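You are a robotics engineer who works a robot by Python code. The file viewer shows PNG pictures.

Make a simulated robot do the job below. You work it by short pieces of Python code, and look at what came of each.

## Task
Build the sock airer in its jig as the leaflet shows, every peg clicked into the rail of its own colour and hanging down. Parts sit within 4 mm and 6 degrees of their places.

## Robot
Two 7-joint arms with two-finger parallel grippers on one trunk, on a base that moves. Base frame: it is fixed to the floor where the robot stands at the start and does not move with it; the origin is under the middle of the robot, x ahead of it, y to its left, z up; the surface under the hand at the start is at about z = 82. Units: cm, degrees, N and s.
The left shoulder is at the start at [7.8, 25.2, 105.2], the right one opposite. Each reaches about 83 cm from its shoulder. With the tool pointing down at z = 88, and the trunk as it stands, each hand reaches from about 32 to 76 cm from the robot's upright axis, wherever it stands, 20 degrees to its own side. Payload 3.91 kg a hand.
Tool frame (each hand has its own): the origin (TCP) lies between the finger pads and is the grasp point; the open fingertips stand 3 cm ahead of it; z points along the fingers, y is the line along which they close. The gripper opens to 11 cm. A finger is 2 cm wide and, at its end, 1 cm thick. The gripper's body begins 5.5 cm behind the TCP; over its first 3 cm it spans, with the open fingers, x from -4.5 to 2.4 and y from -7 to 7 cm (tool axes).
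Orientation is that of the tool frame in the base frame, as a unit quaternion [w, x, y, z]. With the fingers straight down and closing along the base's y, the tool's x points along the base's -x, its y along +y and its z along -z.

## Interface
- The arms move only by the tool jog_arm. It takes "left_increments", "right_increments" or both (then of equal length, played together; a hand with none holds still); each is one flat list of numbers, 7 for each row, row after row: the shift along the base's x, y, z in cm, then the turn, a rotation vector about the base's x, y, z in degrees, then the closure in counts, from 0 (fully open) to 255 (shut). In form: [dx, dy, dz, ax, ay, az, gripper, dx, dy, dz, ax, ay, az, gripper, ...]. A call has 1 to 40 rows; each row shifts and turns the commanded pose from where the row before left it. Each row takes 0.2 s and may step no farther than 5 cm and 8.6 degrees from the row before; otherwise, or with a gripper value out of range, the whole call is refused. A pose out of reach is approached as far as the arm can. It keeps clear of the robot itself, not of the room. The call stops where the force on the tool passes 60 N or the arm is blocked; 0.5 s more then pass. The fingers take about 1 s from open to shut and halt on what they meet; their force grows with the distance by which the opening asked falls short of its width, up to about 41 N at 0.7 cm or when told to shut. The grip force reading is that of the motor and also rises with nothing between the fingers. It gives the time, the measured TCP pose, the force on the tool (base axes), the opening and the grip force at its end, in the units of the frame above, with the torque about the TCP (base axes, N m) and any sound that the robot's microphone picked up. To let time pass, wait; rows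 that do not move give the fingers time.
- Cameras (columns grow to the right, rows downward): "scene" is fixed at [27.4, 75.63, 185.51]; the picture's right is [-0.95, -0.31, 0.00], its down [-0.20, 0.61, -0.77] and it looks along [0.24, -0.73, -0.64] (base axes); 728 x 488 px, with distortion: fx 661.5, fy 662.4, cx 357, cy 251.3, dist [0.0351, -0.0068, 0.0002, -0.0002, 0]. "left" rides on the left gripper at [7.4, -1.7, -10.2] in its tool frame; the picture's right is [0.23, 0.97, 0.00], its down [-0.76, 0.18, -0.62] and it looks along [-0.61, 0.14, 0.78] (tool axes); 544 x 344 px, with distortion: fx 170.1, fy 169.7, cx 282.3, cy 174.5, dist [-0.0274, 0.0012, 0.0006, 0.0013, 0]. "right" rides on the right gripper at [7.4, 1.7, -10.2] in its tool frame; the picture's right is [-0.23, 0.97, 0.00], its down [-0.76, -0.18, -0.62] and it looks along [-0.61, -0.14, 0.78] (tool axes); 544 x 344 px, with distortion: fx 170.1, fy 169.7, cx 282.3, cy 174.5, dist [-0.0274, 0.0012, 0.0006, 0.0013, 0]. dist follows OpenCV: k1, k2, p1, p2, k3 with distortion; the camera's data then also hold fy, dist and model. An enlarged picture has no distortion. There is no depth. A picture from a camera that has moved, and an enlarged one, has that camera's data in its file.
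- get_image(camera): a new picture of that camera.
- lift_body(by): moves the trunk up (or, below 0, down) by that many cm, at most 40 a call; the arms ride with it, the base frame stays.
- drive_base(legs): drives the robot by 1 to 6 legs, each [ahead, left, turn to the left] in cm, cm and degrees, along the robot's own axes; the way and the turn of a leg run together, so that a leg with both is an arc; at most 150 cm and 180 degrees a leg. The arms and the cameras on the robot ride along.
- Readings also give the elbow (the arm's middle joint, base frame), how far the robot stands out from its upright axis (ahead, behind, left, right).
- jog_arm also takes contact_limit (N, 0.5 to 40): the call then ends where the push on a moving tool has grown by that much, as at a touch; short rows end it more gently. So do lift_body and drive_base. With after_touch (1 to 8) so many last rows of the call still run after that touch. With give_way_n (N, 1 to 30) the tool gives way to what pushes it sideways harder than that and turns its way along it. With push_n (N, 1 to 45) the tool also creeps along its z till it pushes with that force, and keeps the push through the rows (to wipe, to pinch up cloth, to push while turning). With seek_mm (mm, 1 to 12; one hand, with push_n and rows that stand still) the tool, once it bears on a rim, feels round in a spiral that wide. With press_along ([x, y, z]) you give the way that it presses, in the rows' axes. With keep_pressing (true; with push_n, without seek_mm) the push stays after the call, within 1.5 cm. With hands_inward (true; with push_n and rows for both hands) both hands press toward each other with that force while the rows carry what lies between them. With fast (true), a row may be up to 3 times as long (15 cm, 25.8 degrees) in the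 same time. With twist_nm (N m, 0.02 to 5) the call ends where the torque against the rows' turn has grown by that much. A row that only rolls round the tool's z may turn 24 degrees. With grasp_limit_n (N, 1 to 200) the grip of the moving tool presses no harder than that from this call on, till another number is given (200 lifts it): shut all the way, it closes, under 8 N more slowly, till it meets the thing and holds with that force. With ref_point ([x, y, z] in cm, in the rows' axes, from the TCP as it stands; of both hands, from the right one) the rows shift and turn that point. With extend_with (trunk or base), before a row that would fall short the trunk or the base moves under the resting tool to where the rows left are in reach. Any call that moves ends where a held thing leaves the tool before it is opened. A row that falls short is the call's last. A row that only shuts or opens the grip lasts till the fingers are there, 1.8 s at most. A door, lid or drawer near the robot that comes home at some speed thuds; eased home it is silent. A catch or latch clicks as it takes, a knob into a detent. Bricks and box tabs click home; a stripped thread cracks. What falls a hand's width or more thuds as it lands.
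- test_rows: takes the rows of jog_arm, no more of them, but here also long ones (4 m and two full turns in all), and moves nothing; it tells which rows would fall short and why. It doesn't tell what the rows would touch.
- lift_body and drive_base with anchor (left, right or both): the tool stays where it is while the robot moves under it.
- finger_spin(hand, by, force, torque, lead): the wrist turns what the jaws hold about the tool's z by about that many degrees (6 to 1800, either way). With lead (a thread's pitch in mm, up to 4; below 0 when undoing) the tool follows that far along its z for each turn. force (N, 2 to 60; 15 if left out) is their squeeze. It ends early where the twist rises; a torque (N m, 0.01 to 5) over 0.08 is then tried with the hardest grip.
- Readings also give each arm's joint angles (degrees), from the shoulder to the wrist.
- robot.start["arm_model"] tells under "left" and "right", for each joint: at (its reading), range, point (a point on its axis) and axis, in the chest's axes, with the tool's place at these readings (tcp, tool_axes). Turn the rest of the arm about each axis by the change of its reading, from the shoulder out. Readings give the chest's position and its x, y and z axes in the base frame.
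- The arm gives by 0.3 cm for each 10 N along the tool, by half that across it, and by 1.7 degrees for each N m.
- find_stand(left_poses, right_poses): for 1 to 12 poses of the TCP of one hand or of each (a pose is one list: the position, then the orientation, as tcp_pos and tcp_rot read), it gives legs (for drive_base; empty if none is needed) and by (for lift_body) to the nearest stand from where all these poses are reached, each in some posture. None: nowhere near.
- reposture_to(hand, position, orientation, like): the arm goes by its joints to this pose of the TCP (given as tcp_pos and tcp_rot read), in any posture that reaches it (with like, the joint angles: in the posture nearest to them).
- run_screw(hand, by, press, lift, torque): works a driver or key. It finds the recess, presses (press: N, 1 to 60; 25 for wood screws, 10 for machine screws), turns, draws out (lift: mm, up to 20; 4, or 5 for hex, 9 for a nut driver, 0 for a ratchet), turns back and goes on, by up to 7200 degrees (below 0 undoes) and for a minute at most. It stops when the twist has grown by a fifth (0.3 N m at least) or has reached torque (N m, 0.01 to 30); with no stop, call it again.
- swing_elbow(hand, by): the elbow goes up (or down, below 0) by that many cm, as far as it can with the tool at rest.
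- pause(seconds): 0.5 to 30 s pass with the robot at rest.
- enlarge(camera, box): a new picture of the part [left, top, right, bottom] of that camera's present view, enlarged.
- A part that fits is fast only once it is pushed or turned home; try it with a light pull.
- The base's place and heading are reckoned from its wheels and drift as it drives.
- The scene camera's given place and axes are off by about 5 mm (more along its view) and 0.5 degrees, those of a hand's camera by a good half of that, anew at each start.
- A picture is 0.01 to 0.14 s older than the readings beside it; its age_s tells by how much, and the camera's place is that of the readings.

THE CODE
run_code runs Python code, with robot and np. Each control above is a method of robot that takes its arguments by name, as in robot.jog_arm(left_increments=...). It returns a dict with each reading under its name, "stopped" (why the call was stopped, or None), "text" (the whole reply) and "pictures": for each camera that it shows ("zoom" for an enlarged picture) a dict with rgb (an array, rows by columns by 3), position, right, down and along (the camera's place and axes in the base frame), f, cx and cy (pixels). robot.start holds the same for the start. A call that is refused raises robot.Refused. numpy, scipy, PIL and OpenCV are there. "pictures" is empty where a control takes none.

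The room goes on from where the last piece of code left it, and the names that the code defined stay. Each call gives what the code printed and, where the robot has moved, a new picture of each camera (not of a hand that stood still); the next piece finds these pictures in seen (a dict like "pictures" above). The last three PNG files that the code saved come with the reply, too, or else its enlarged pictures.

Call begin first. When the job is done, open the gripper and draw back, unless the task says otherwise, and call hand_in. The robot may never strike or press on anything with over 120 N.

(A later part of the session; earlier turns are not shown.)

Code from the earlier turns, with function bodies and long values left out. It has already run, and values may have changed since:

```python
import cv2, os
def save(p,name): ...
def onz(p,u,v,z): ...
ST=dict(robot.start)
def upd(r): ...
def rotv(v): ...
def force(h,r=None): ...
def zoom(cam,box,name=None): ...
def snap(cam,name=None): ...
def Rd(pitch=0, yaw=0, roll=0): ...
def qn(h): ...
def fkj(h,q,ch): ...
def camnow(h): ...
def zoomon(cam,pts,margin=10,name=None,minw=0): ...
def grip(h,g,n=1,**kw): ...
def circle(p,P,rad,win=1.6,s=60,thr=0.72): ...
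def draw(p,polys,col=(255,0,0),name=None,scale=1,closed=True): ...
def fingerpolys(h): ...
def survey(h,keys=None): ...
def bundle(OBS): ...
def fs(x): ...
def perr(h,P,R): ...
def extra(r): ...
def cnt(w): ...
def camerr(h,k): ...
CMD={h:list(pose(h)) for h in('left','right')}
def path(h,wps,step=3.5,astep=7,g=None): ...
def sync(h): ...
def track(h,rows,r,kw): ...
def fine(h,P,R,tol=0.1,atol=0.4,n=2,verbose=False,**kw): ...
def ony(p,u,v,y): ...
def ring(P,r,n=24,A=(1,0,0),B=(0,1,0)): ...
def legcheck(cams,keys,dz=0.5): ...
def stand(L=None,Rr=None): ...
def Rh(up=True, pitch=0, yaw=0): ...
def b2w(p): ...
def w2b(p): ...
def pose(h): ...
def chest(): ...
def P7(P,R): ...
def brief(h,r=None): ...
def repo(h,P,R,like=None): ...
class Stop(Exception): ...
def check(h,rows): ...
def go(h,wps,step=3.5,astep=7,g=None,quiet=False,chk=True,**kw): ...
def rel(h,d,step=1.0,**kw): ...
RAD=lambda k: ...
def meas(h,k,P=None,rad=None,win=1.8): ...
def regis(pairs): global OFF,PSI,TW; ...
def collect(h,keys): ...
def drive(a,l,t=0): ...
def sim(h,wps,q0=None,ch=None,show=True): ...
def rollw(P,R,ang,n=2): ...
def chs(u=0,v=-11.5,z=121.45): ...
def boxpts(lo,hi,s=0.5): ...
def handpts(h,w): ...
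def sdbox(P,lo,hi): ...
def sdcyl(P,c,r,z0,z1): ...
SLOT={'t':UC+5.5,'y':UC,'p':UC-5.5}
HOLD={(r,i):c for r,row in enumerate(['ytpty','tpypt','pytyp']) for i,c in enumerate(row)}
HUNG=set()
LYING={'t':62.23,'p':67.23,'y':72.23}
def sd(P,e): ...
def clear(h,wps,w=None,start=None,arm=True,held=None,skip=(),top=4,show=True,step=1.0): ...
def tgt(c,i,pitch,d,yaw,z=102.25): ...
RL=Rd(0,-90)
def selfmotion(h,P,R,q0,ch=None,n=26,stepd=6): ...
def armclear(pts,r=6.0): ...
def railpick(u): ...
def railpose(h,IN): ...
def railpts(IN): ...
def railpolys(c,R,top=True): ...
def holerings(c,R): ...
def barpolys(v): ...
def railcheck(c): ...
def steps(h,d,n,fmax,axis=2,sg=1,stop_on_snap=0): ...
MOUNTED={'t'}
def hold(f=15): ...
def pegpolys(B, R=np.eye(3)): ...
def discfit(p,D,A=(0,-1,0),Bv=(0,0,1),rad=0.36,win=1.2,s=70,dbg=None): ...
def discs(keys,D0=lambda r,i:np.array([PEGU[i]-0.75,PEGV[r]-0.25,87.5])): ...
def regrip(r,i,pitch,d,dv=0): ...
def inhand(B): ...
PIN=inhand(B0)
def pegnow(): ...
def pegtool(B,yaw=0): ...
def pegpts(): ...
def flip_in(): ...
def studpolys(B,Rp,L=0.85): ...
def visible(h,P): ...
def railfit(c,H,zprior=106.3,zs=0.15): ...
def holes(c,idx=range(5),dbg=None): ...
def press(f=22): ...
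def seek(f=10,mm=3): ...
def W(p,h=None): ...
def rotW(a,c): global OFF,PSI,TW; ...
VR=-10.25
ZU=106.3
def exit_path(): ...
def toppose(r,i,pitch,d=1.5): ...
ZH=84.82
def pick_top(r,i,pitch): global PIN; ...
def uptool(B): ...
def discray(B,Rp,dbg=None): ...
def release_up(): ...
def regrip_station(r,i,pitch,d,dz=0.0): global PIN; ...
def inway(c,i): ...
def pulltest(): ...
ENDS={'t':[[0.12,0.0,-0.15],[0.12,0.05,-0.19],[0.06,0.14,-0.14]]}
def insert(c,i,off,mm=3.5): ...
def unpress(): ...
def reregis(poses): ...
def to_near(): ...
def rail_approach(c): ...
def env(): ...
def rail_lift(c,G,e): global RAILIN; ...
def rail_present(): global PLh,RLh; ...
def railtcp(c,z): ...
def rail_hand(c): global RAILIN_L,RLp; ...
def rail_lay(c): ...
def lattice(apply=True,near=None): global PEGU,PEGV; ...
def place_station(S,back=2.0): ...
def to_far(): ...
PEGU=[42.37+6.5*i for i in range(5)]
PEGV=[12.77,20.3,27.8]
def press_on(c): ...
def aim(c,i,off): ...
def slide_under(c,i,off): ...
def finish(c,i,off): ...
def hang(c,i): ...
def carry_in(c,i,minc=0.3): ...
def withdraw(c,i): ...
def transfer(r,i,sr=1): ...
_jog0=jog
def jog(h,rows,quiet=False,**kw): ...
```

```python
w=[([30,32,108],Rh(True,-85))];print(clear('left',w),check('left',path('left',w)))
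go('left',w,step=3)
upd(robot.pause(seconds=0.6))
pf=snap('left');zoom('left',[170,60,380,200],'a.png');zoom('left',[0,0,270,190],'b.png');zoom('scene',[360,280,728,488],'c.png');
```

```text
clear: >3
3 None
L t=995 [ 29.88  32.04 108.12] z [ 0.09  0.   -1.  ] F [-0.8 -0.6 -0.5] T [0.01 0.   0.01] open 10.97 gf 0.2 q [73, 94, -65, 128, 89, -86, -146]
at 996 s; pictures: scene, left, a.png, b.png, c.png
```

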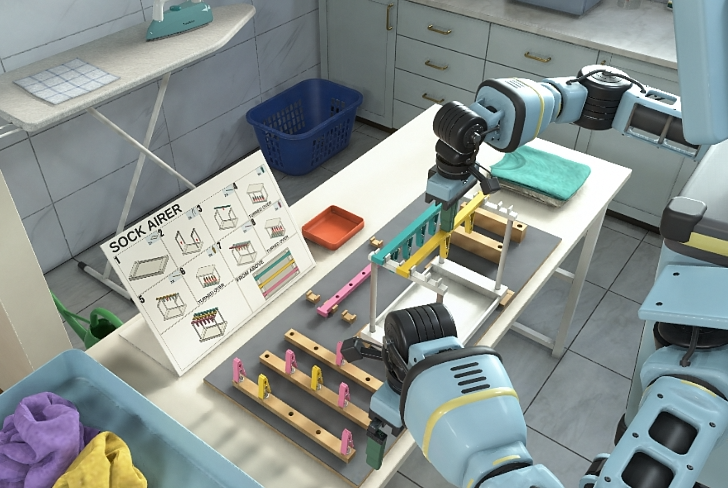

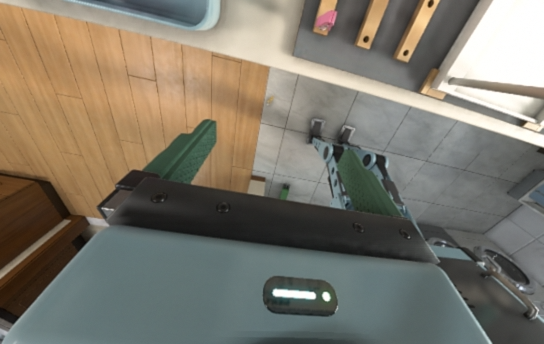

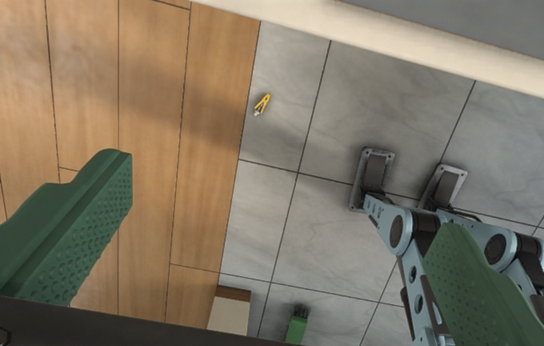

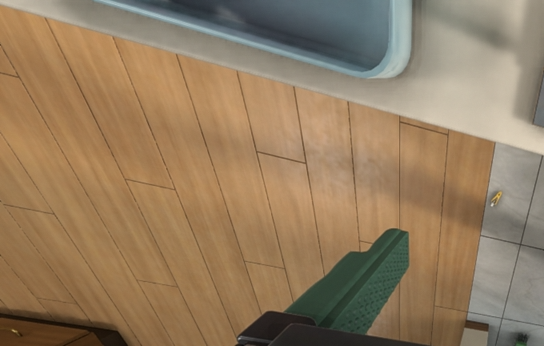

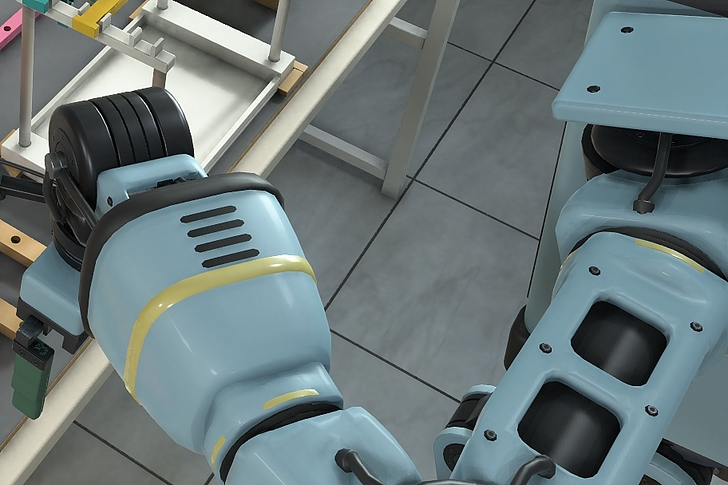

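```python
pz=zoomon('left',[onz(pf,271,101,0.5)],0,minw=90,name='a.png')
PFL=onz(pf,271,101,0.6);print('peg',PFL)
for n,uv in dict(brush=(286,185),box=(258,179),footL=(317,128),footR=(347,134),cabinet=(85,220),cab2=(50,183)).items(): print(n,onz(pf,*uv,0))
print(ST['trunk travel left (down, up)'],ST['stands out'])
for yaw in(0,90,180,-90):
    stand([([PFL[0],PFL[1],3.2],Rd(0,yaw))])
```

```text
peg [13.92 34.25  0.6 ]
brush [-51.17   7.93   0.  ]
box [-50.18  32.86  -0.  ]
footL [ 3.46 -1.28  0.  ]
footR [  4.27 -24.28   0.  ]
cabinet [-143.46  203.83   -0.  ]
cab2 [-96.3  216.27   0.  ]
[-51.4, 0.0] [52.1, 28.0, 65.4, 32.7]
    legs: [[-7.5, 15.0, 0.0]] | by: -50.0
    legs: [[-7.5, 15.0, 0.0]] | by: -50.0
    legs: [[-7.5, 15.0, 0.0]] | by: -50.0
    legs: [[-7.5, 15.0, 0.0]] | by: -50.0
at 996 s; pictures: scene, a.png
```

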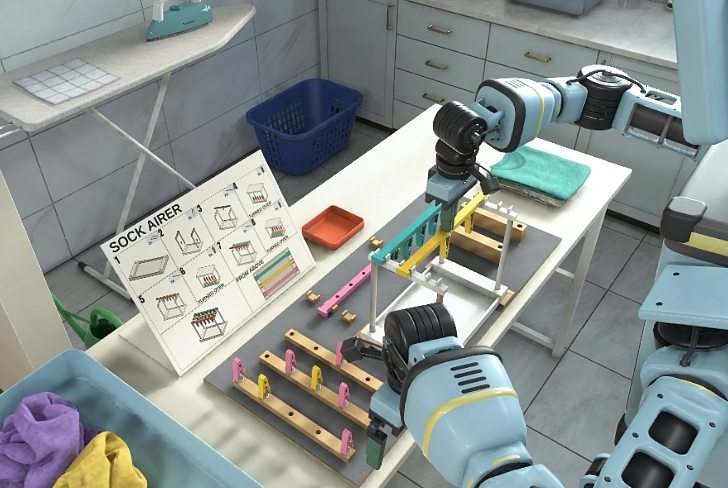

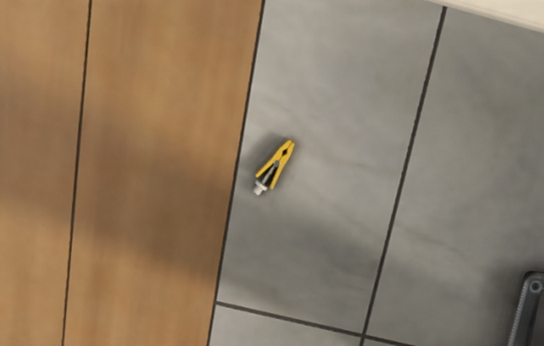

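```python
def flatpose(r,i,tilt=0):
    R=rotv([tilt,0,0])@RL;G=np.array([PEGU[i],PEGV[r],88.25+1.0*np.cos(np.radians(tilt))+abs(np.sin(np.radians(tilt)))*0.6]);return G-2.0*R[:,2],R
def slipcheck(w0,tag):
    upd(robot.pause(seconds=0.8))
    print('   opening',w0,'->',ST['left_opening'],tag)
    if ST['left_opening']<w0-0.06: raise Stop('slipping')
def pick_flat(r,i,tilt=0):
    global PIN
    P,R=flatpose(r,i,tilt)
    go('left',[(P+[0,0,1.2],R)],step=1.5,quiet=True,chk=False)
    go('left',[(P,R)],step=0.4,quiet=True,chk=False);fine('left',P,R,tol=0.12)
    if np.linalg.norm(force('left'))>4: raise Stop('force before grip')
    grip('left',255,n=3);w0=ST['left_opening']
    if not 0.9<w0<1.4: raise Stop('bad grip')
    PIN=inhand(np.array([PEGU[i],PEGV[r],ZH]));PIN[0][1]=0.08
    B,Rp=pegnow();a=draw(zoomon('left',[B+[0,0,3]],0,minw=100),pegpolys(B,Rp))
    rel('left',[0,0,0.45],step=0.2,quiet=True);slipcheck(w0,'just lifted')
    HOLD.pop((r,i))
    rel('left',[0,0,1.2],step=0.4,quiet=True);rel('left',[0,0,6.3],step=2,quiet=True)
    B,Rp=pegnow();b=draw(zoomon('left',[B+[0,0,3]],0,minw=100),pegpolys(B,Rp));save(np.hstack([a,b]),'c.png')
P,R=flatpose(1,2)
w=[([44,26,108],Rh(True,-85)),([50,22,106],RL),(P+[0,0,7],R)]
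print(clear('left',w+[(P,R)],2.8,skip=('peg12','pegw12')),check('left',path('left',w+[(P,R)])))
go('left',w,g=cnt(2.8),step=3);lattice(apply=False)
B=np.array([PEGU[2],PEGV[1],ZH]);draw(zoomon('left',[B+[0,0,3]],0,minw=100),pegpolys(B),name='a.png',scale=1.3)
print(check('left',path('left',[flatpose(2,3)])),check('left',path('left',[flatpose(2,3,20)])))
```

```text
clear: finger-peg11 3.0@3, finger-peg13 3.1@3, finger-strip1 3.5@3, finger-pegw11 3.6@3
3.0499999999999923 None
L t=1001 [55.42 20.52 98.09] z [-0.  0. -1.] F [-0.1 -0.7 -0.4] T [0.01 0.   0.  ] open 2.83 gf 0.1 q [77, 38, -70, 68, 73, -91, -63] 
    (0, 0) [0.01 0.17]    (0, 1) [-0.04  0.17]    (0, 4) [-0.27  0.2 ]    (1, 0) [0.02 0.06]    (1, 4) [-0.26  0.06]    (2, 1) [-0.03 -0.01]    (2, 2) [-0.09 -0.01]
   lattice off [-0.08  0.07  0.  ]
left hand would fall short: row 4 (row 4: the arm is stretched; short by 1.1 cm and 0.0 degrees; the last pose is in reach with the trunk moved by -10.0 cm; with extend_with the robot looks for a place from which the rows are in reach) None
at 1001 s; pictures: scene, left, a.png
```

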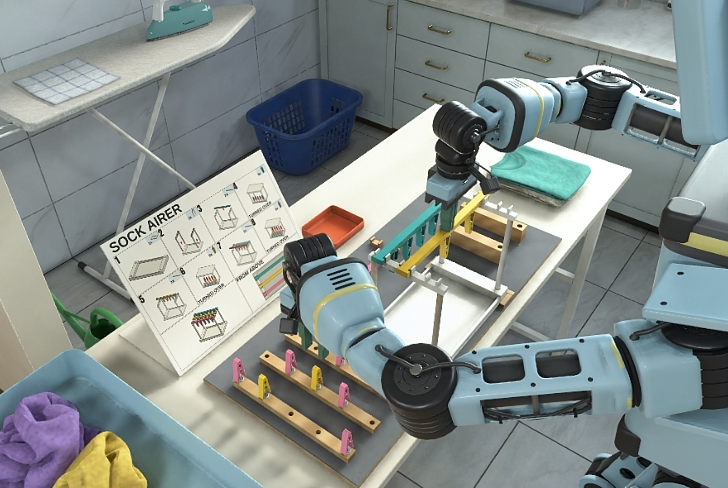

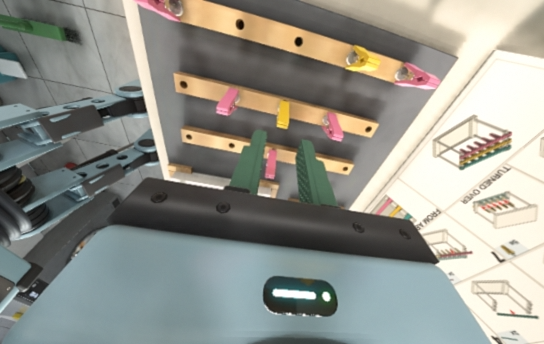

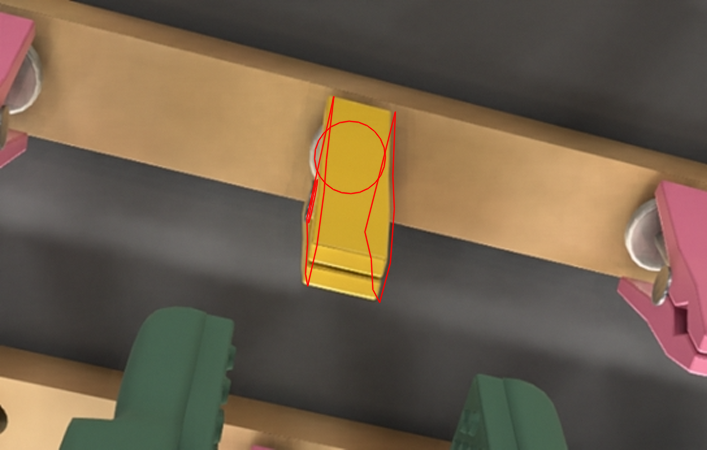

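```python
def place_flat(S):
    w=[uptool(S+[0,-2.5,8]),uptool(S+[0,-2.5,6.8])]
    if clear('left',w+[uptool(S+[0,0,6.5]),uptool(S+[0,0,1.5])],held=pegpts(),show=False)<0.5: raise Stop('clearance')
    w0=ST['left_opening']
    go('left',w,step=2.5,quiet=True);slipcheck(w0,'carried')
    X=meas('left','s',S,0.475,1.2);B,Rp=pegnow();print('   hole',X,'peg',B)
    if X is None: raise Stop('no hole')
    T=np.array([0.5*(X[0]+S[0]),0.5*(X[1]+S[1]),S[2]+1.25]);P,R=uptool(T)
    go('left',[(P+[0,0,4],R),(P,R)],step=1.0,quiet=True,chk=False);fine('left',P,R,tol=0.12)
    jog('left',[[0,0,-0.15,0,0,0,255]]*5+[[0]*6+[255]]*3,quiet=True);B,Rp=pegnow();print('   tried',B-S,force('left').round(1))
    if B[2]-S[2]>0.62 or force('left')[2]>3:
        rel('left',[0,0,0.5],step=0.3,quiet=True)
        r=jog('left',[[0]*6+[255]]*3,quiet=True,push_n=5,seek_mm=4,press_along=[0,0,-1])
    else:
        rel('left',[0,0,S[2]+0.02-B[2]],step=0.15,quiet=True);upd(robot.pause(seconds=0.5))
    B,Rp=pegnow();print('   seated',B-S,force('left').round(1),ST['left_opening'])
    draw(zoomon('left',[B+[0,0,2]],0,minw=100),pegpolys(B,Rp),name='b.png')
    if B[2]-S[2]>0.3: raise Stop('not seated')
pick_flat(1,2);S=np.array([PEGU[0],PEGV[1],ZH]);place_flat(S)
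```

```text
L t=1006 [55.53 20.56 91.34] z [ 0.  0. -1.] F [-0.4  0.8 -0.3] T [0.01 0.01 0.01] open 1.08 gf 41.1 q [71, 36, -70, 63, 70, -84, -65] 
   opening 1.08 -> 1.08 just lifted
   opening 1.08 -> 1.08 carried
   hole [42.44 20.77 84.82] peg [42.54 18.38 91.52]
   tried [-0.19 -0.14  0.41] [-0.6  0.6 -0.1]
   seated [-0.05 -0.05  0.12] [ 0.  -0.1 -0.3] 1.08
at 1018 s; pictures: scene, left, c.png, b.png
```

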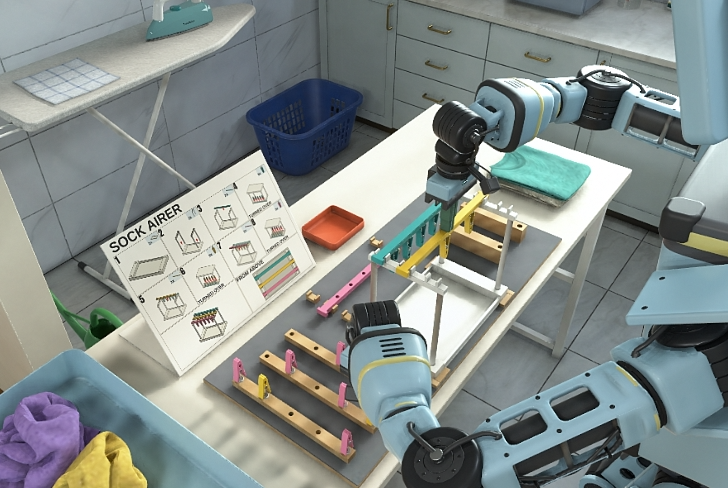

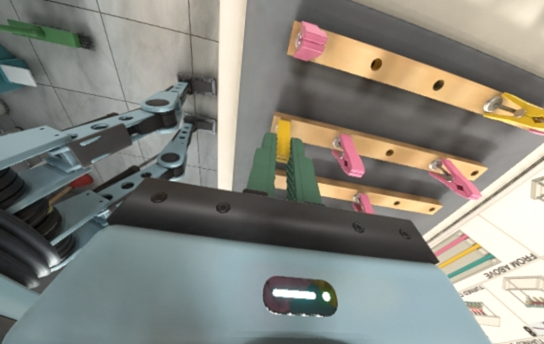

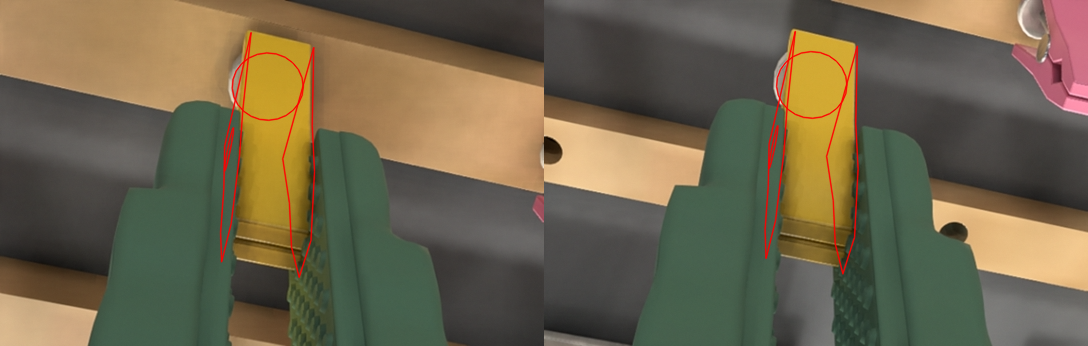

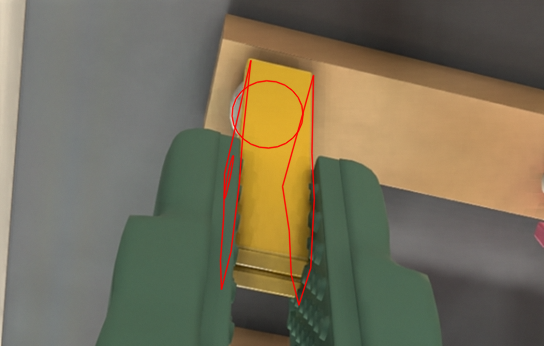

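```python
import inspect
print(HOLD, HUNG, MOUNTED, LYING)
print(pose('left'), pose('right'))
```

```text
{(0, 2): 'p', (1, 1): 'p', (1, 3): 'p', (2, 0): 'p', (2, 3): 'y', (2, 4): 'p'} {('t', 2), ('t', 4), ('t', 1), ('y', 2), ('t', 0), ('t', 3), ('y', 4)} {'y', 't'} {'p': 67.23}
(array([42.43, 20.52, 91.46]), array([[-0.,  1.,  0.],
       [ 1.,  0.,  0.],
       [ 0.,  0., -1.]])) (array([ 47.67, -10.28, 110.51]), array([[-1.  ,  0.  ,  0.01],
       [ 0.  ,  1.  ,  0.  ],
       [-0.01,  0.  , -1.  ]]))
at 1018 s; pictures: none, as the robot has not moved
```

```python
release_up(); HOLD[(1,0)]='y'
w=[([44,20.5,101],RL),([44,20,104],Rh(True,-60))]
print(clear('left',w,3.2))
print(RL, Rh(True,-90))
print(check('left',path('left',w,3,7)))
```

```text
clear: finger-peg10 2.6@0
2.5511555212243087
[[-0.  1.  0.]
 [ 1.  0.  0.]
 [ 0.  0. -1.]] [[ 1.  0.  0.]
 [ 0. -1.  0.]
 [ 0.  0. -1.]]
None
at 1020 s; pictures: scene, left
```

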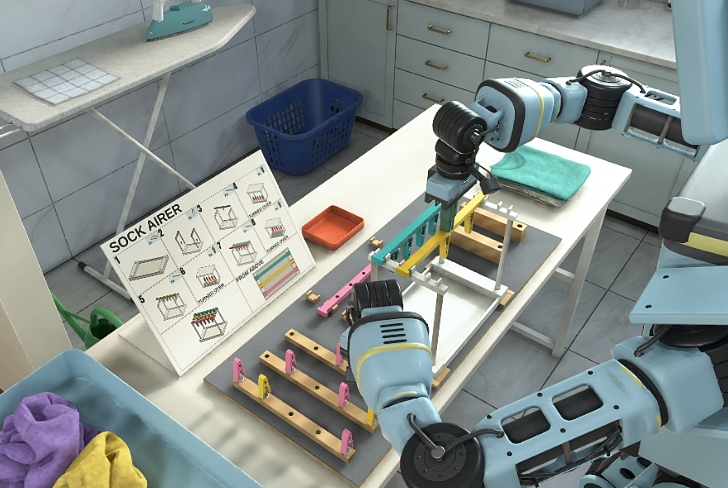

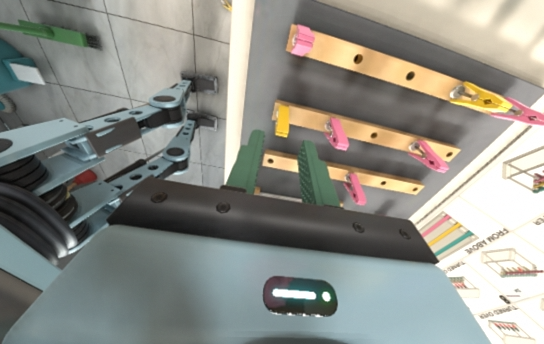

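```python
go('left',w,step=3,astep=7,quiet=True)
regrip_station(1,0,5,1.5,dz=-0.15)
print(ST['left_opening'],force('right'))
```

```text
clear: motor-board 1.6@2, motor-table 2.6@2, finger-strip1 2.6@2, finger-pegw20 3.3@2
   disc off [ 0.   -0.02 -0.04] min [-0.02 -0.02 -0.03] 0.36 0.006 129 True
L t=1031 [40.91 20.28 88.62] z [ 1.    0.   -0.09] F [-0.2  0.  -0.2] T [-0.   -0.02  0.  ] open 1.58 gf 40.8 q [35, 60, -86, 108, -62, -65, -55] 
   disc off [ 0.   -0.12 -0.08] min [-0.05 -0.11 -0.04] 0.37 0.004 102 True
PIN [-3.71  0.11  1.93]
1.58 [-0.38 -0.13 22.1 ]
at 1034 s; pictures: scene, left, a.png
```

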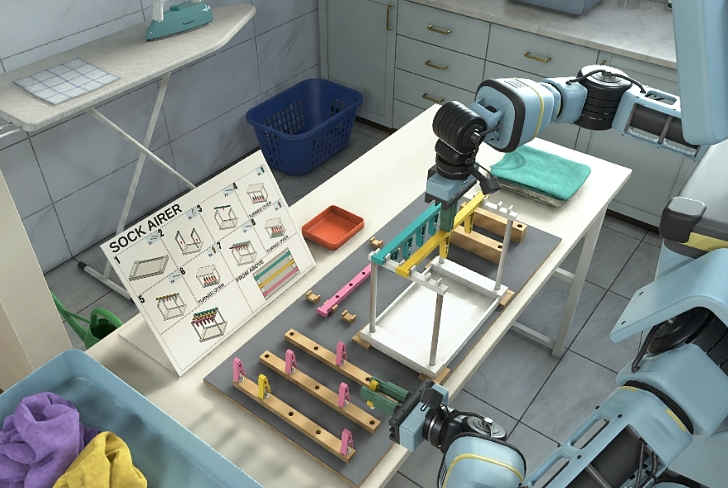

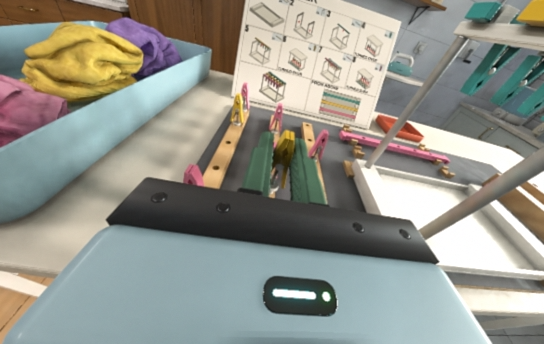

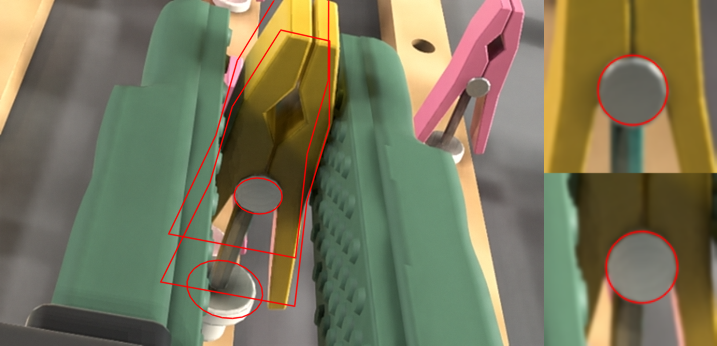

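```python
hang('y',3)
```

```text
clear: held-raily 0.7@7, finger-hungy4 1.8@7, finger-hungy2 2.0@7, finger-legNL 2.0@4
   holes [0, 1] rail off [ 0.5   0.23 -0.  ] 0.022
   peg vs hole [-0.08  0.05 -1.32] F [ 0.4  0.1 -0.3] R [ 0.6  0.4 22.8]
   >> the left tool went since the first touch: [0.02, -0.03, 0.5] | heard: snap | stopped in row 3 (left hand): it sank and bears again, or is held from two sides; the commanded pose is now the measured one
L t=1051 [ 46.41 -15.02 102.31] z [ 1.   -0.    0.09] F [-1.3  0.9 -2.7] T [-0.05 -0.03  0.01] open 1.58 gf 40.5 q [31, 4, -65, 97, -66, -67, 77] stopped in row 3 (left hand): it sank and bears again, or is held from two sides; the commanded pose is now the measured one
   end vs nominal [ 0.25  0.14 -0.13] aimed [ 0.33  0.12 -0.  ] R [ 0.5  0.3 22.5]
   pull [0.3 0.7 6.7] moved -0.07
clear: finger-hungy3 0.7@0, finger-hungwy3 1.4@0, finger-legNL 1.7@2, finger-hungy2 1.7@0
at 1063 s; pictures: scene, left, a.png, b.png
```

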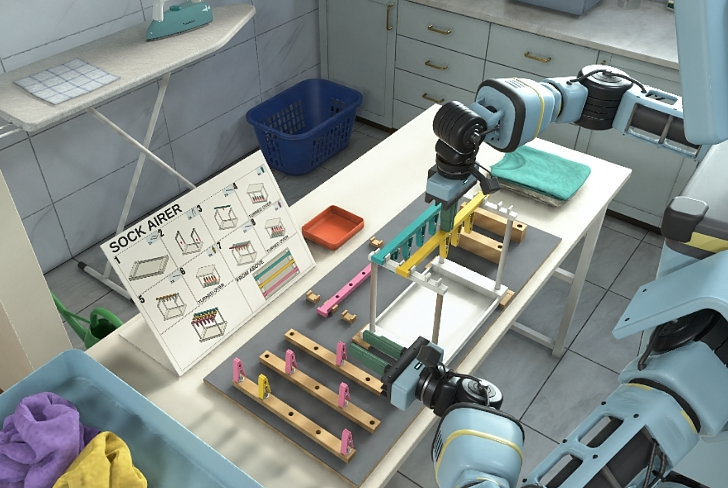

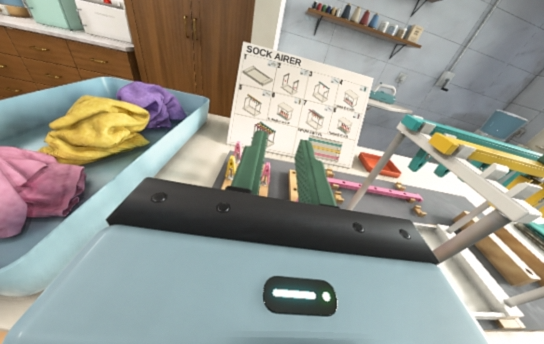

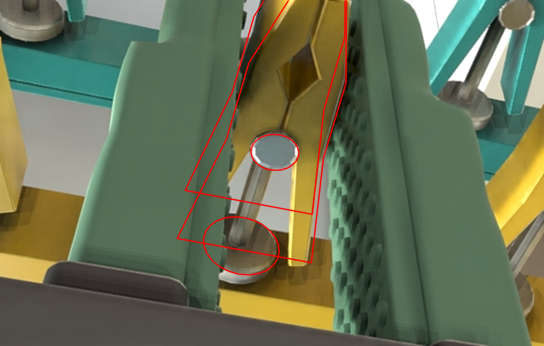

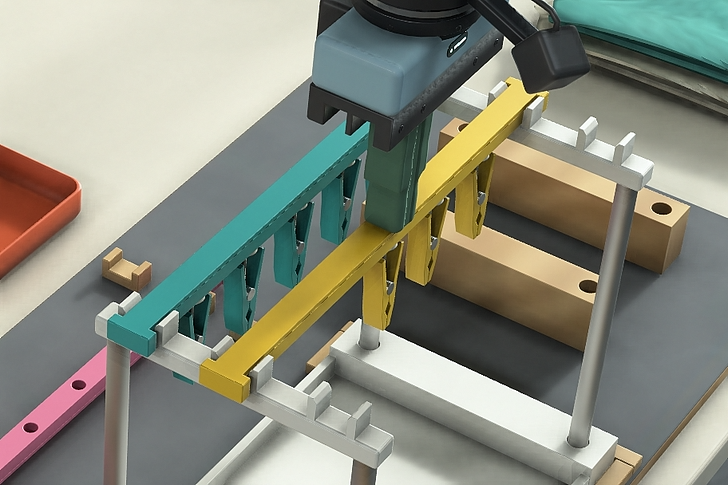

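```python
P,R=flatpose(2,3,20);print(P,R)
w=[([46,20,106],Rh(True,-60)),([52,23,104],RL),(P+[0,0,8],R),(P+[0,0,4.5],R)]
print(clear('left',w+[(P,R)],3.2,top=8,skip=('peg23','pegw23')))
print(check('left',path('left',w+[(P,R)],3,7)))
```

```text
[62.06 27.33 91.27] [[-0.    1.    0.  ]
 [ 0.94  0.    0.34]
 [ 0.34  0.   -0.94]]
clear: finger-peg24 2.8@4, finger-strip2 3.3@4, finger-pegw24 3.4@4, finger-peg13 5.1@4, body-peg13 5.6@4, finger-pegw13 5.8@4
2.848123637745009
None
at 1063 s; pictures: scene
```

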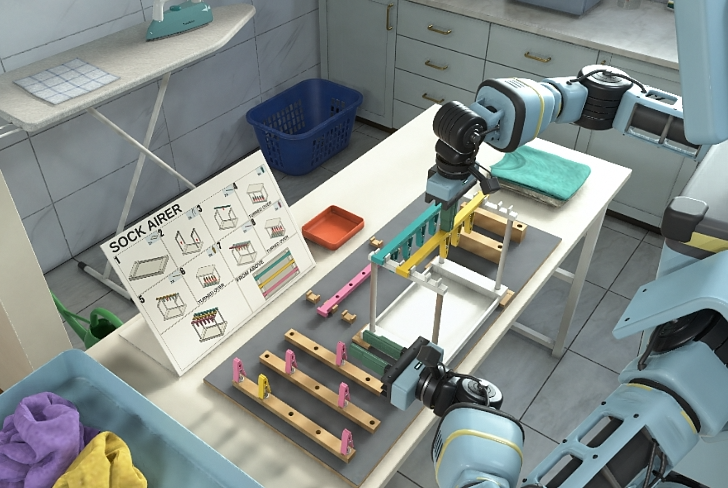

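```python
go('left',w,g=cnt(3.2),step=3,astep=7,quiet=True);fine('left',*w[-1])
lattice(apply=False)
B=np.array([PEGU[3],PEGV[2],ZH])
draw(zoomon('left',[B+[0,0,3]],0,minw=100),pegpolys(B,np.eye(3)),name='a.png')
```

```text
(1, 0) [ 0.21 -0.  ]    (1, 2) [0.07 0.02]    (2, 1) [ 0.14 -0.08]    (2, 2) [ 0.06 -0.07]
   lattice off [ 0.11 -0.04  0.  ]
at 1070 s; pictures: scene, left, a.png
```

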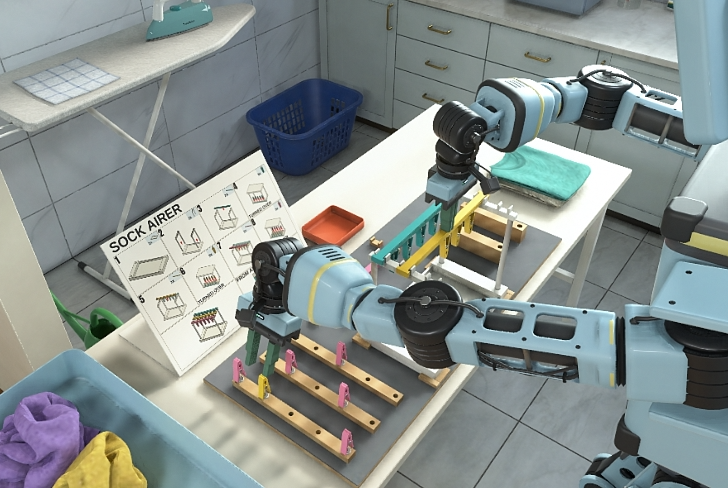

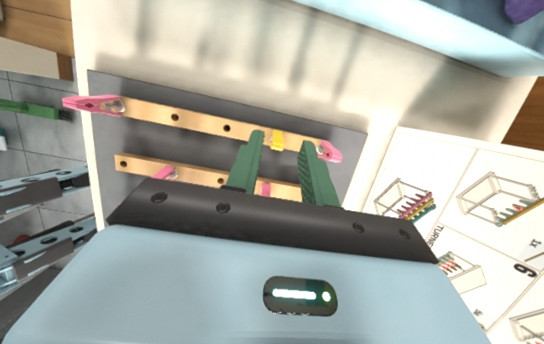

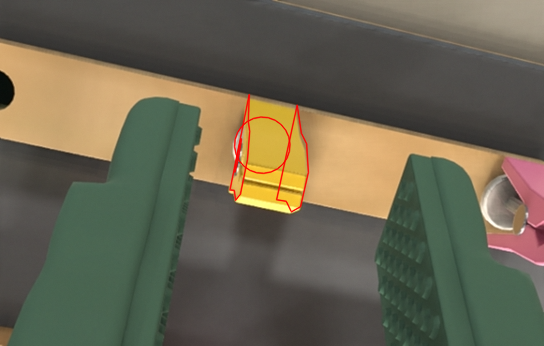

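```python
pick_flat(2,3,20);print(ST['left_opening'])
```

```text
L t=1075 [62.01 27.36 91.37] z [ 0.    0.35 -0.94] F [0.3 0.2 0.2] T [-0.01 -0.01 -0.01] open 1.05 gf 41.4 q [80, 12, -74, 13, 53, -77, -85] 
   opening 1.05 -> 1.05 just lifted
1.05
at 1079 s; pictures: scene, left, c.png
```

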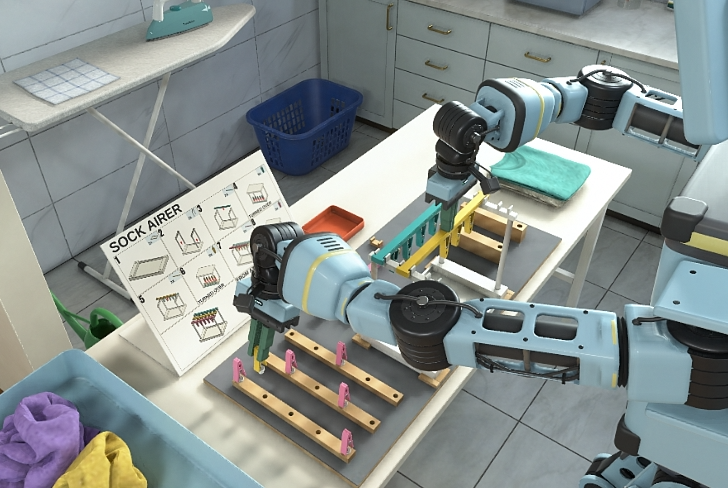

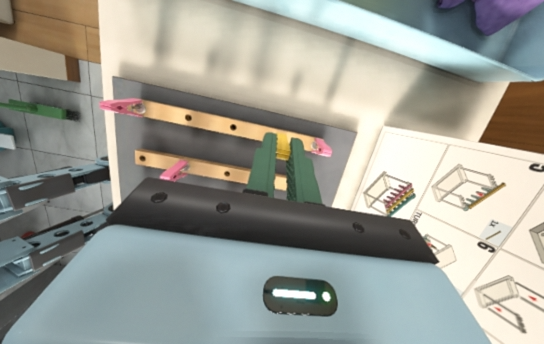

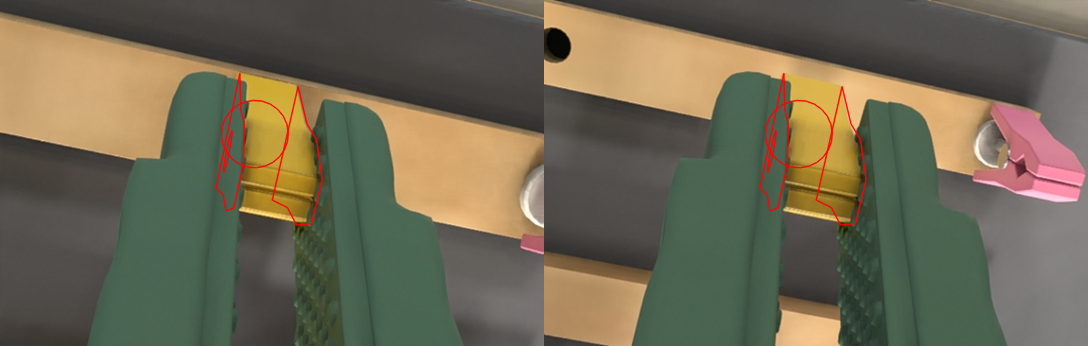

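```python
S=np.array([PEGU[0],PEGV[1],ZH])
place_flat(S)
release_up(); HOLD[(1,0)]='y'
```

```text
opening 1.05 -> 1.05 carried
   hole [42.48 20.65 84.82] peg [42.54 17.92 91.8 ]
   tried [-0.07 -0.05  0.46] [0.6 1.1 0.7]
   seated [-0.06  0.12  0.02] [-0.6 -0.1  0.2] 1.05
at 1090 s; pictures: scene, left, b.png
```

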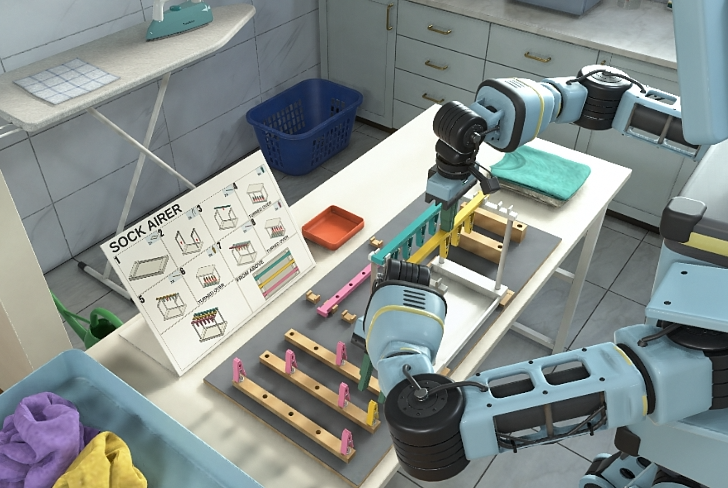

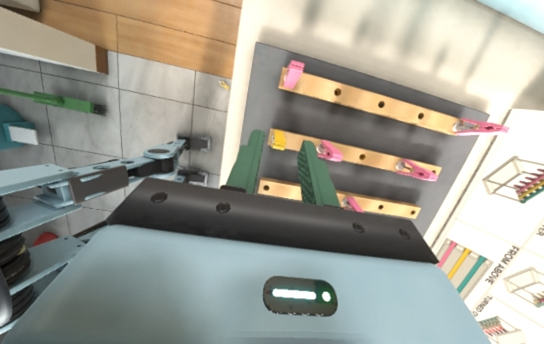

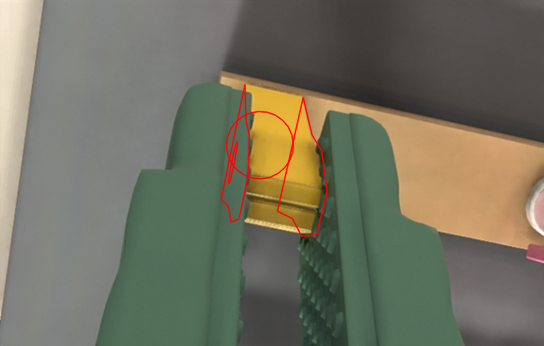

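```python
w=[([44,20,102],CMD['left'][1]),([44,20,104],Rh(True,-60))]
print(clear('left',w,3.2));go('left',w,step=3,astep=7,quiet=True)
regrip_station(1,0,0,2.4,dz=-0.15)
print(ST['left_opening'],force('right'))
yaw,A,Bw=inway('y',0)
w=flip_in()+[pegtool(a,yaw) for a in A]+[pegtool(b,yaw) for b in Bw]+[pegtool([SLOT['y'],VR+9.6,ZU],yaw)]
clear('left',w,held=pegpts(),top=8)
```

```text
clear: finger-peg10 2.5@0
2.4900283435819044
clear: motor-board 1.3@2, motor-table 2.0@2, finger-strip1 2.7@2, body-board 3.2@2
   disc off [0.   0.03 0.16] min [0.07 0.03 0.12] 0.36 0.007 139 True
L t=1101 [40.19 20.43 88.63] z [ 1. -0. -0.] F [-0.4  0.3 -0.8] T [ 0.02 -0.03  0.01] open 1.57 gf 41.1 q [46, 58, -103, 106, -65, -75, -48] 
   disc off [ 0.   -0.11 -0.1 ] min [-0.05 -0.1  -0.06] 0.37 0.005 113 True
PIN [-3.74  0.1   2.39]
1.57 [ 0.36 -1.99 22.2 ]
clear: held-raily -0.5@8, body-barL 0.1@8, body-legNL 0.4@7, motor-barL 0.7@8, motor-legNL 1.1@8, finger-legNL 1.4@6, finger-barL 1.7@8, held-barL 1.8@8
at 1104 s; pictures: scene, left, a.png
```

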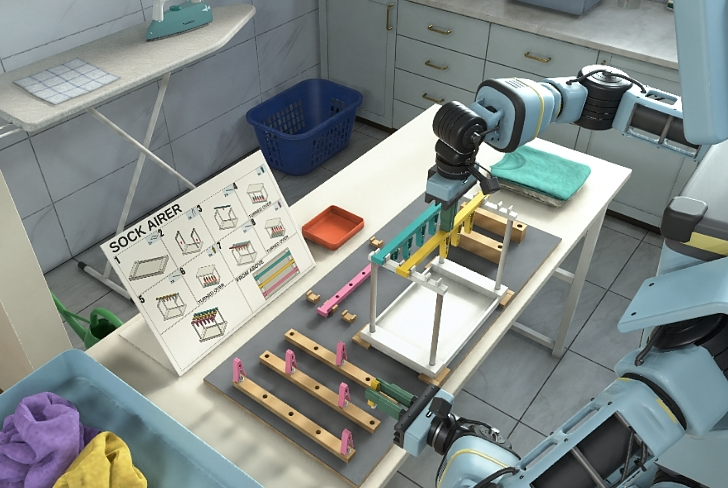

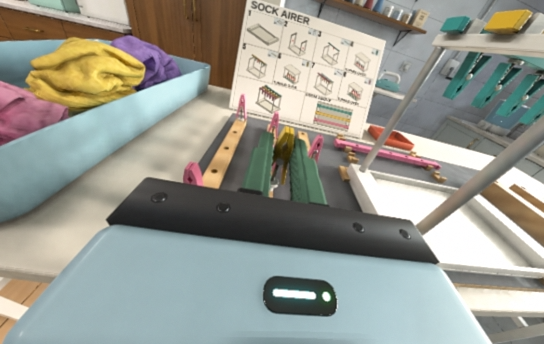

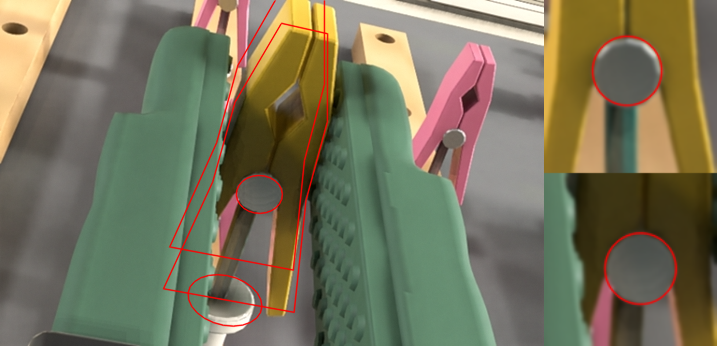

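```python
try:
    off=carry_in('y',0)
except Stop as e:
    print('STOP',e);off=None
print(off,ENDS['y'],force('left'),force('right'))
upd(robot.pause(seconds=0.5))
zoom('scene',[340,220,480,340],'b.png')
```

```text
clear: body-legNL 0.4@7, held-raily 0.7@7, motor-barL 0.7@7, motor-legNL 1.1@7
   holes [1] rail off [0.27 0.13 0.05] 0.0
[0.21 0.08 0.  ] [array([ 0.03, -0.04, -0.25]), array([ 0.29,  0.08, -0.3 ]), array([ 0.25,  0.14, -0.13])] [-0.44  0.06  0.2 ] [-0.19  0.88 23.3 ]
at 1117 s; pictures: scene, left, b.png
```

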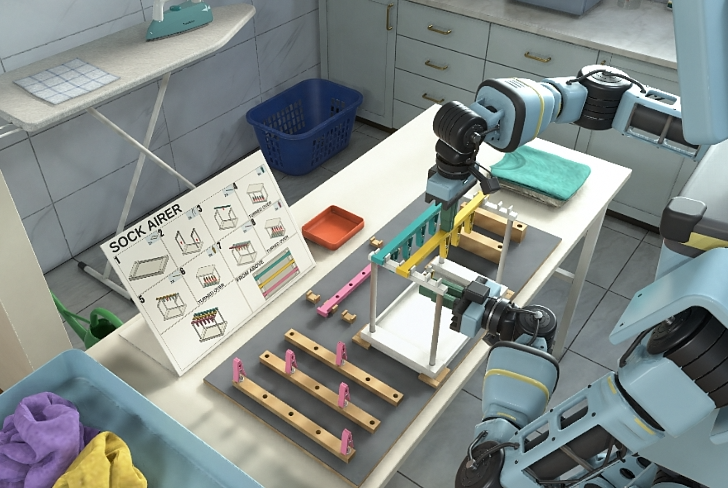

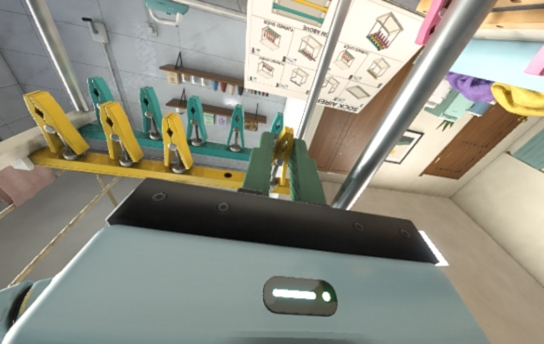

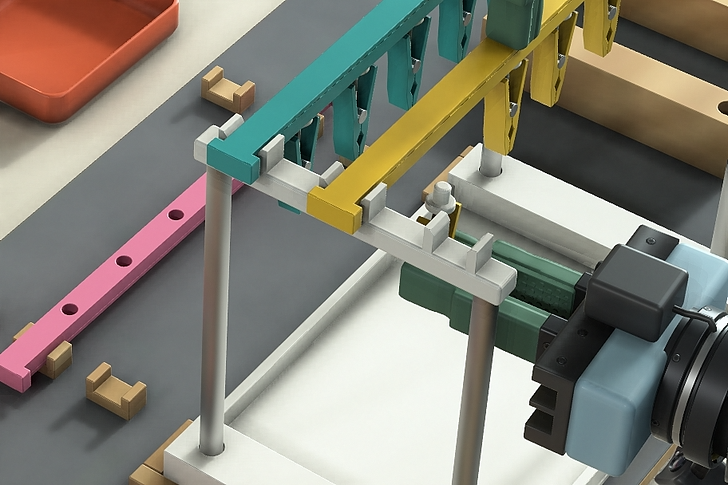

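```python
off=np.array([0.17,0.03,0])
slide_under('y',0,off);finish('y',0,off)
```

```text
peg vs hole [-0.05  0.05 -1.46] F [-0.5  0.2 -0.6] R [ 1.5  1.4 21.8]
   >> the left tool went since the first touch: [0.27, 0.21, 0.83] | heard: pop, snap | stopped in row 3 (left hand): it sank and bears again, or is held from two sides; the commanded pose is now the measured one
L t=1129 [ 45.63  -0.57 102.42] z [ 1.    0.04 -0.04] F [-0.8 -0.9 -7.3] T [ 0.02  0.08 -0.02] open 1.56 gf 41.1 q [38, 30, -70, 119, -46, -78, 80] stopped in row 3 (left hand): it sank and bears again, or is held from two sides; the commanded pose is now the measured one
   end vs nominal [ 0.41  0.26 -0.23] aimed [0.17 0.03 0.  ] R [ 0.4 -0.7 22.6]
   pull [-0.3 -0.2  5.9] moved -0.11
clear: finger-legNL 0.3@0, finger-hungy0 1.1@0, finger-hungwy0 1.5@0, motor-barL 1.9@0
Traceback (most recent call last):
  File "code133", line 2, in <module>
    slide_under('y',0,off);finish('y',0,off)
                           ~~~~~~^^^^^^^^^^^
  File "code109", line 20, in finish
    withdraw(c,i);zoom('scene',[360,170,520,300],'b.png')
    ~~~~~~~~^^^^^
  File "code114", line 9, in withdraw
    if clear('left',w[:1],show=False)<-0.15 or clear('left',w[1:],start=w[0])<0.4: raise Stop('clearance')
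                                                                                   ^^^^^^^^^^^^^^^^^^^^^^^
Stop: clearance
at 1132 s; pictures: scene, left, a.png
```

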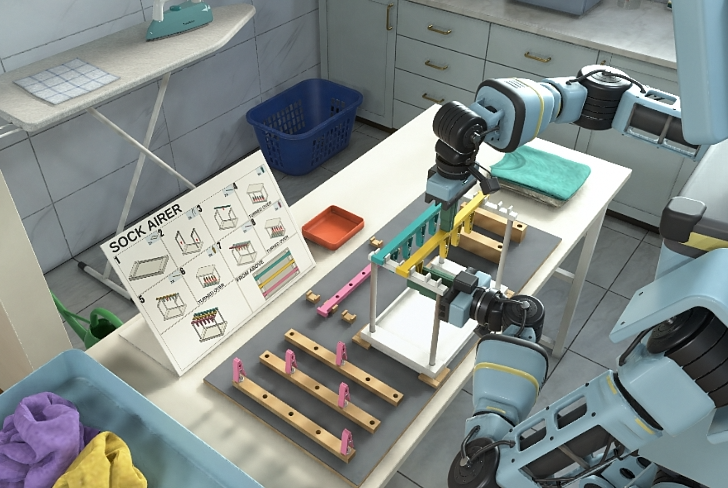

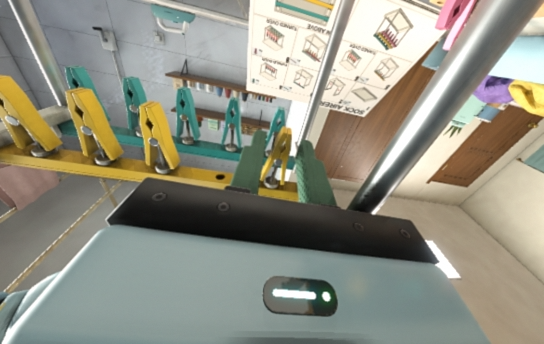

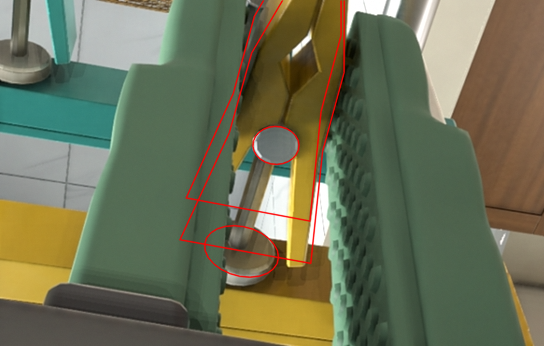

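```python
print(pose('left'),force('left'),force('right'),pose('right')[0])
zoom('scene',[350,290,470,380],'a.png')
zoom('scene',[360,230,480,310],'b.png')
zoom('scene',[420,180,540,310],'c.png')
```

```text
(array([ 45.51,  -0.47, 102.36]), array([[-0.03, -0.04,  1.  ],
       [ 0.01,  1.  ,  0.04],
       [-1.  ,  0.01, -0.03]])) [ 0.47  1.11 -0.8 ] [ 1.11 -0.15 20.4 ] [ 47.65 -10.27 110.51]
at 1132 s; pictures: a.png, b.png, c.png
```

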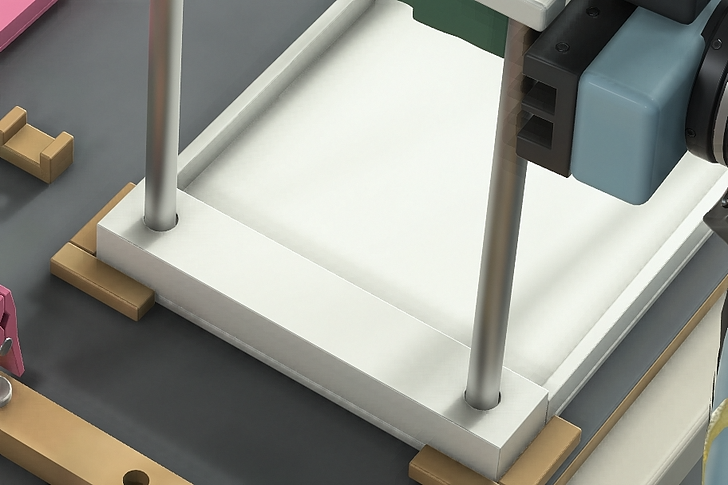

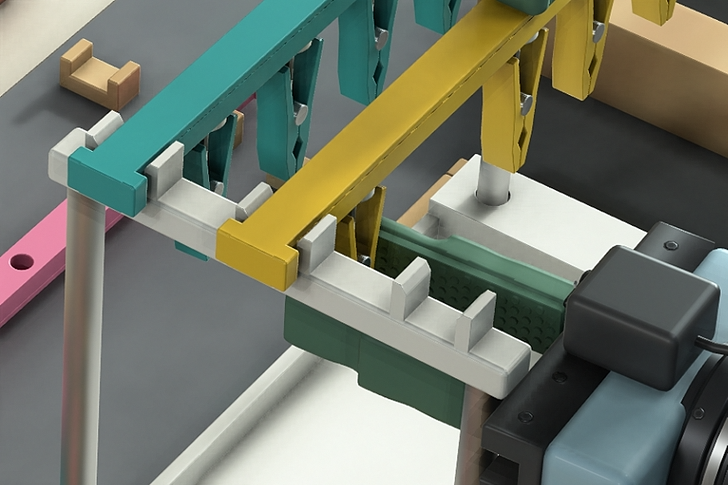

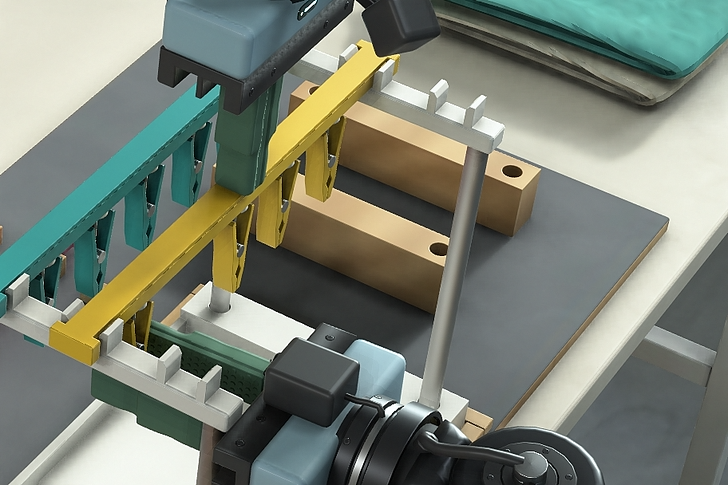

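```python
sync('left');t,R=CMD['left']
R0=Rh(False,0,4)
w=[(t-1.2*R[:,2]+[0,-0.15,-0.4],R),(t-2.4*R[:,2]+[0,-0.45,-0.6],R0),([36,VR+8,100.5],Rh(False,0,0))]
clear('left',w,top=6);clear('left',w[1:]+exit_path(),start=w[0],top=6)
go('left',w[:2],step=0.5,astep=2,quiet=True,contact_limit=4);print(ST['stopped'],force('left'))
go('left',w[2:],step=1.5,quiet=True);print(force('left'))
upd(robot.pause(seconds=0.5))
zoom('left',[20,60,330,230],'a.png')
zoom('scene',[360,230,480,310],'b.png')
```

```text
clear: body-barL 0.0@0, body-legNL 0.1@0, motor-barL 0.1@0, finger-legNL 0.3@0, finger-hungy0 0.3@0, motor-legNL 0.4@0
clear: finger-legNL 0.4@0, finger-hungy0 0.5@0, motor-barL 0.8@0, body-barL 0.9@0, finger-hungwy0 1.1@0, body-legNL 1.2@0
None [0.7  0.13 0.2 ]
[-0.29  0.22 -0.1 ]
at 1135 s; pictures: scene, left, a.png, b.png
```

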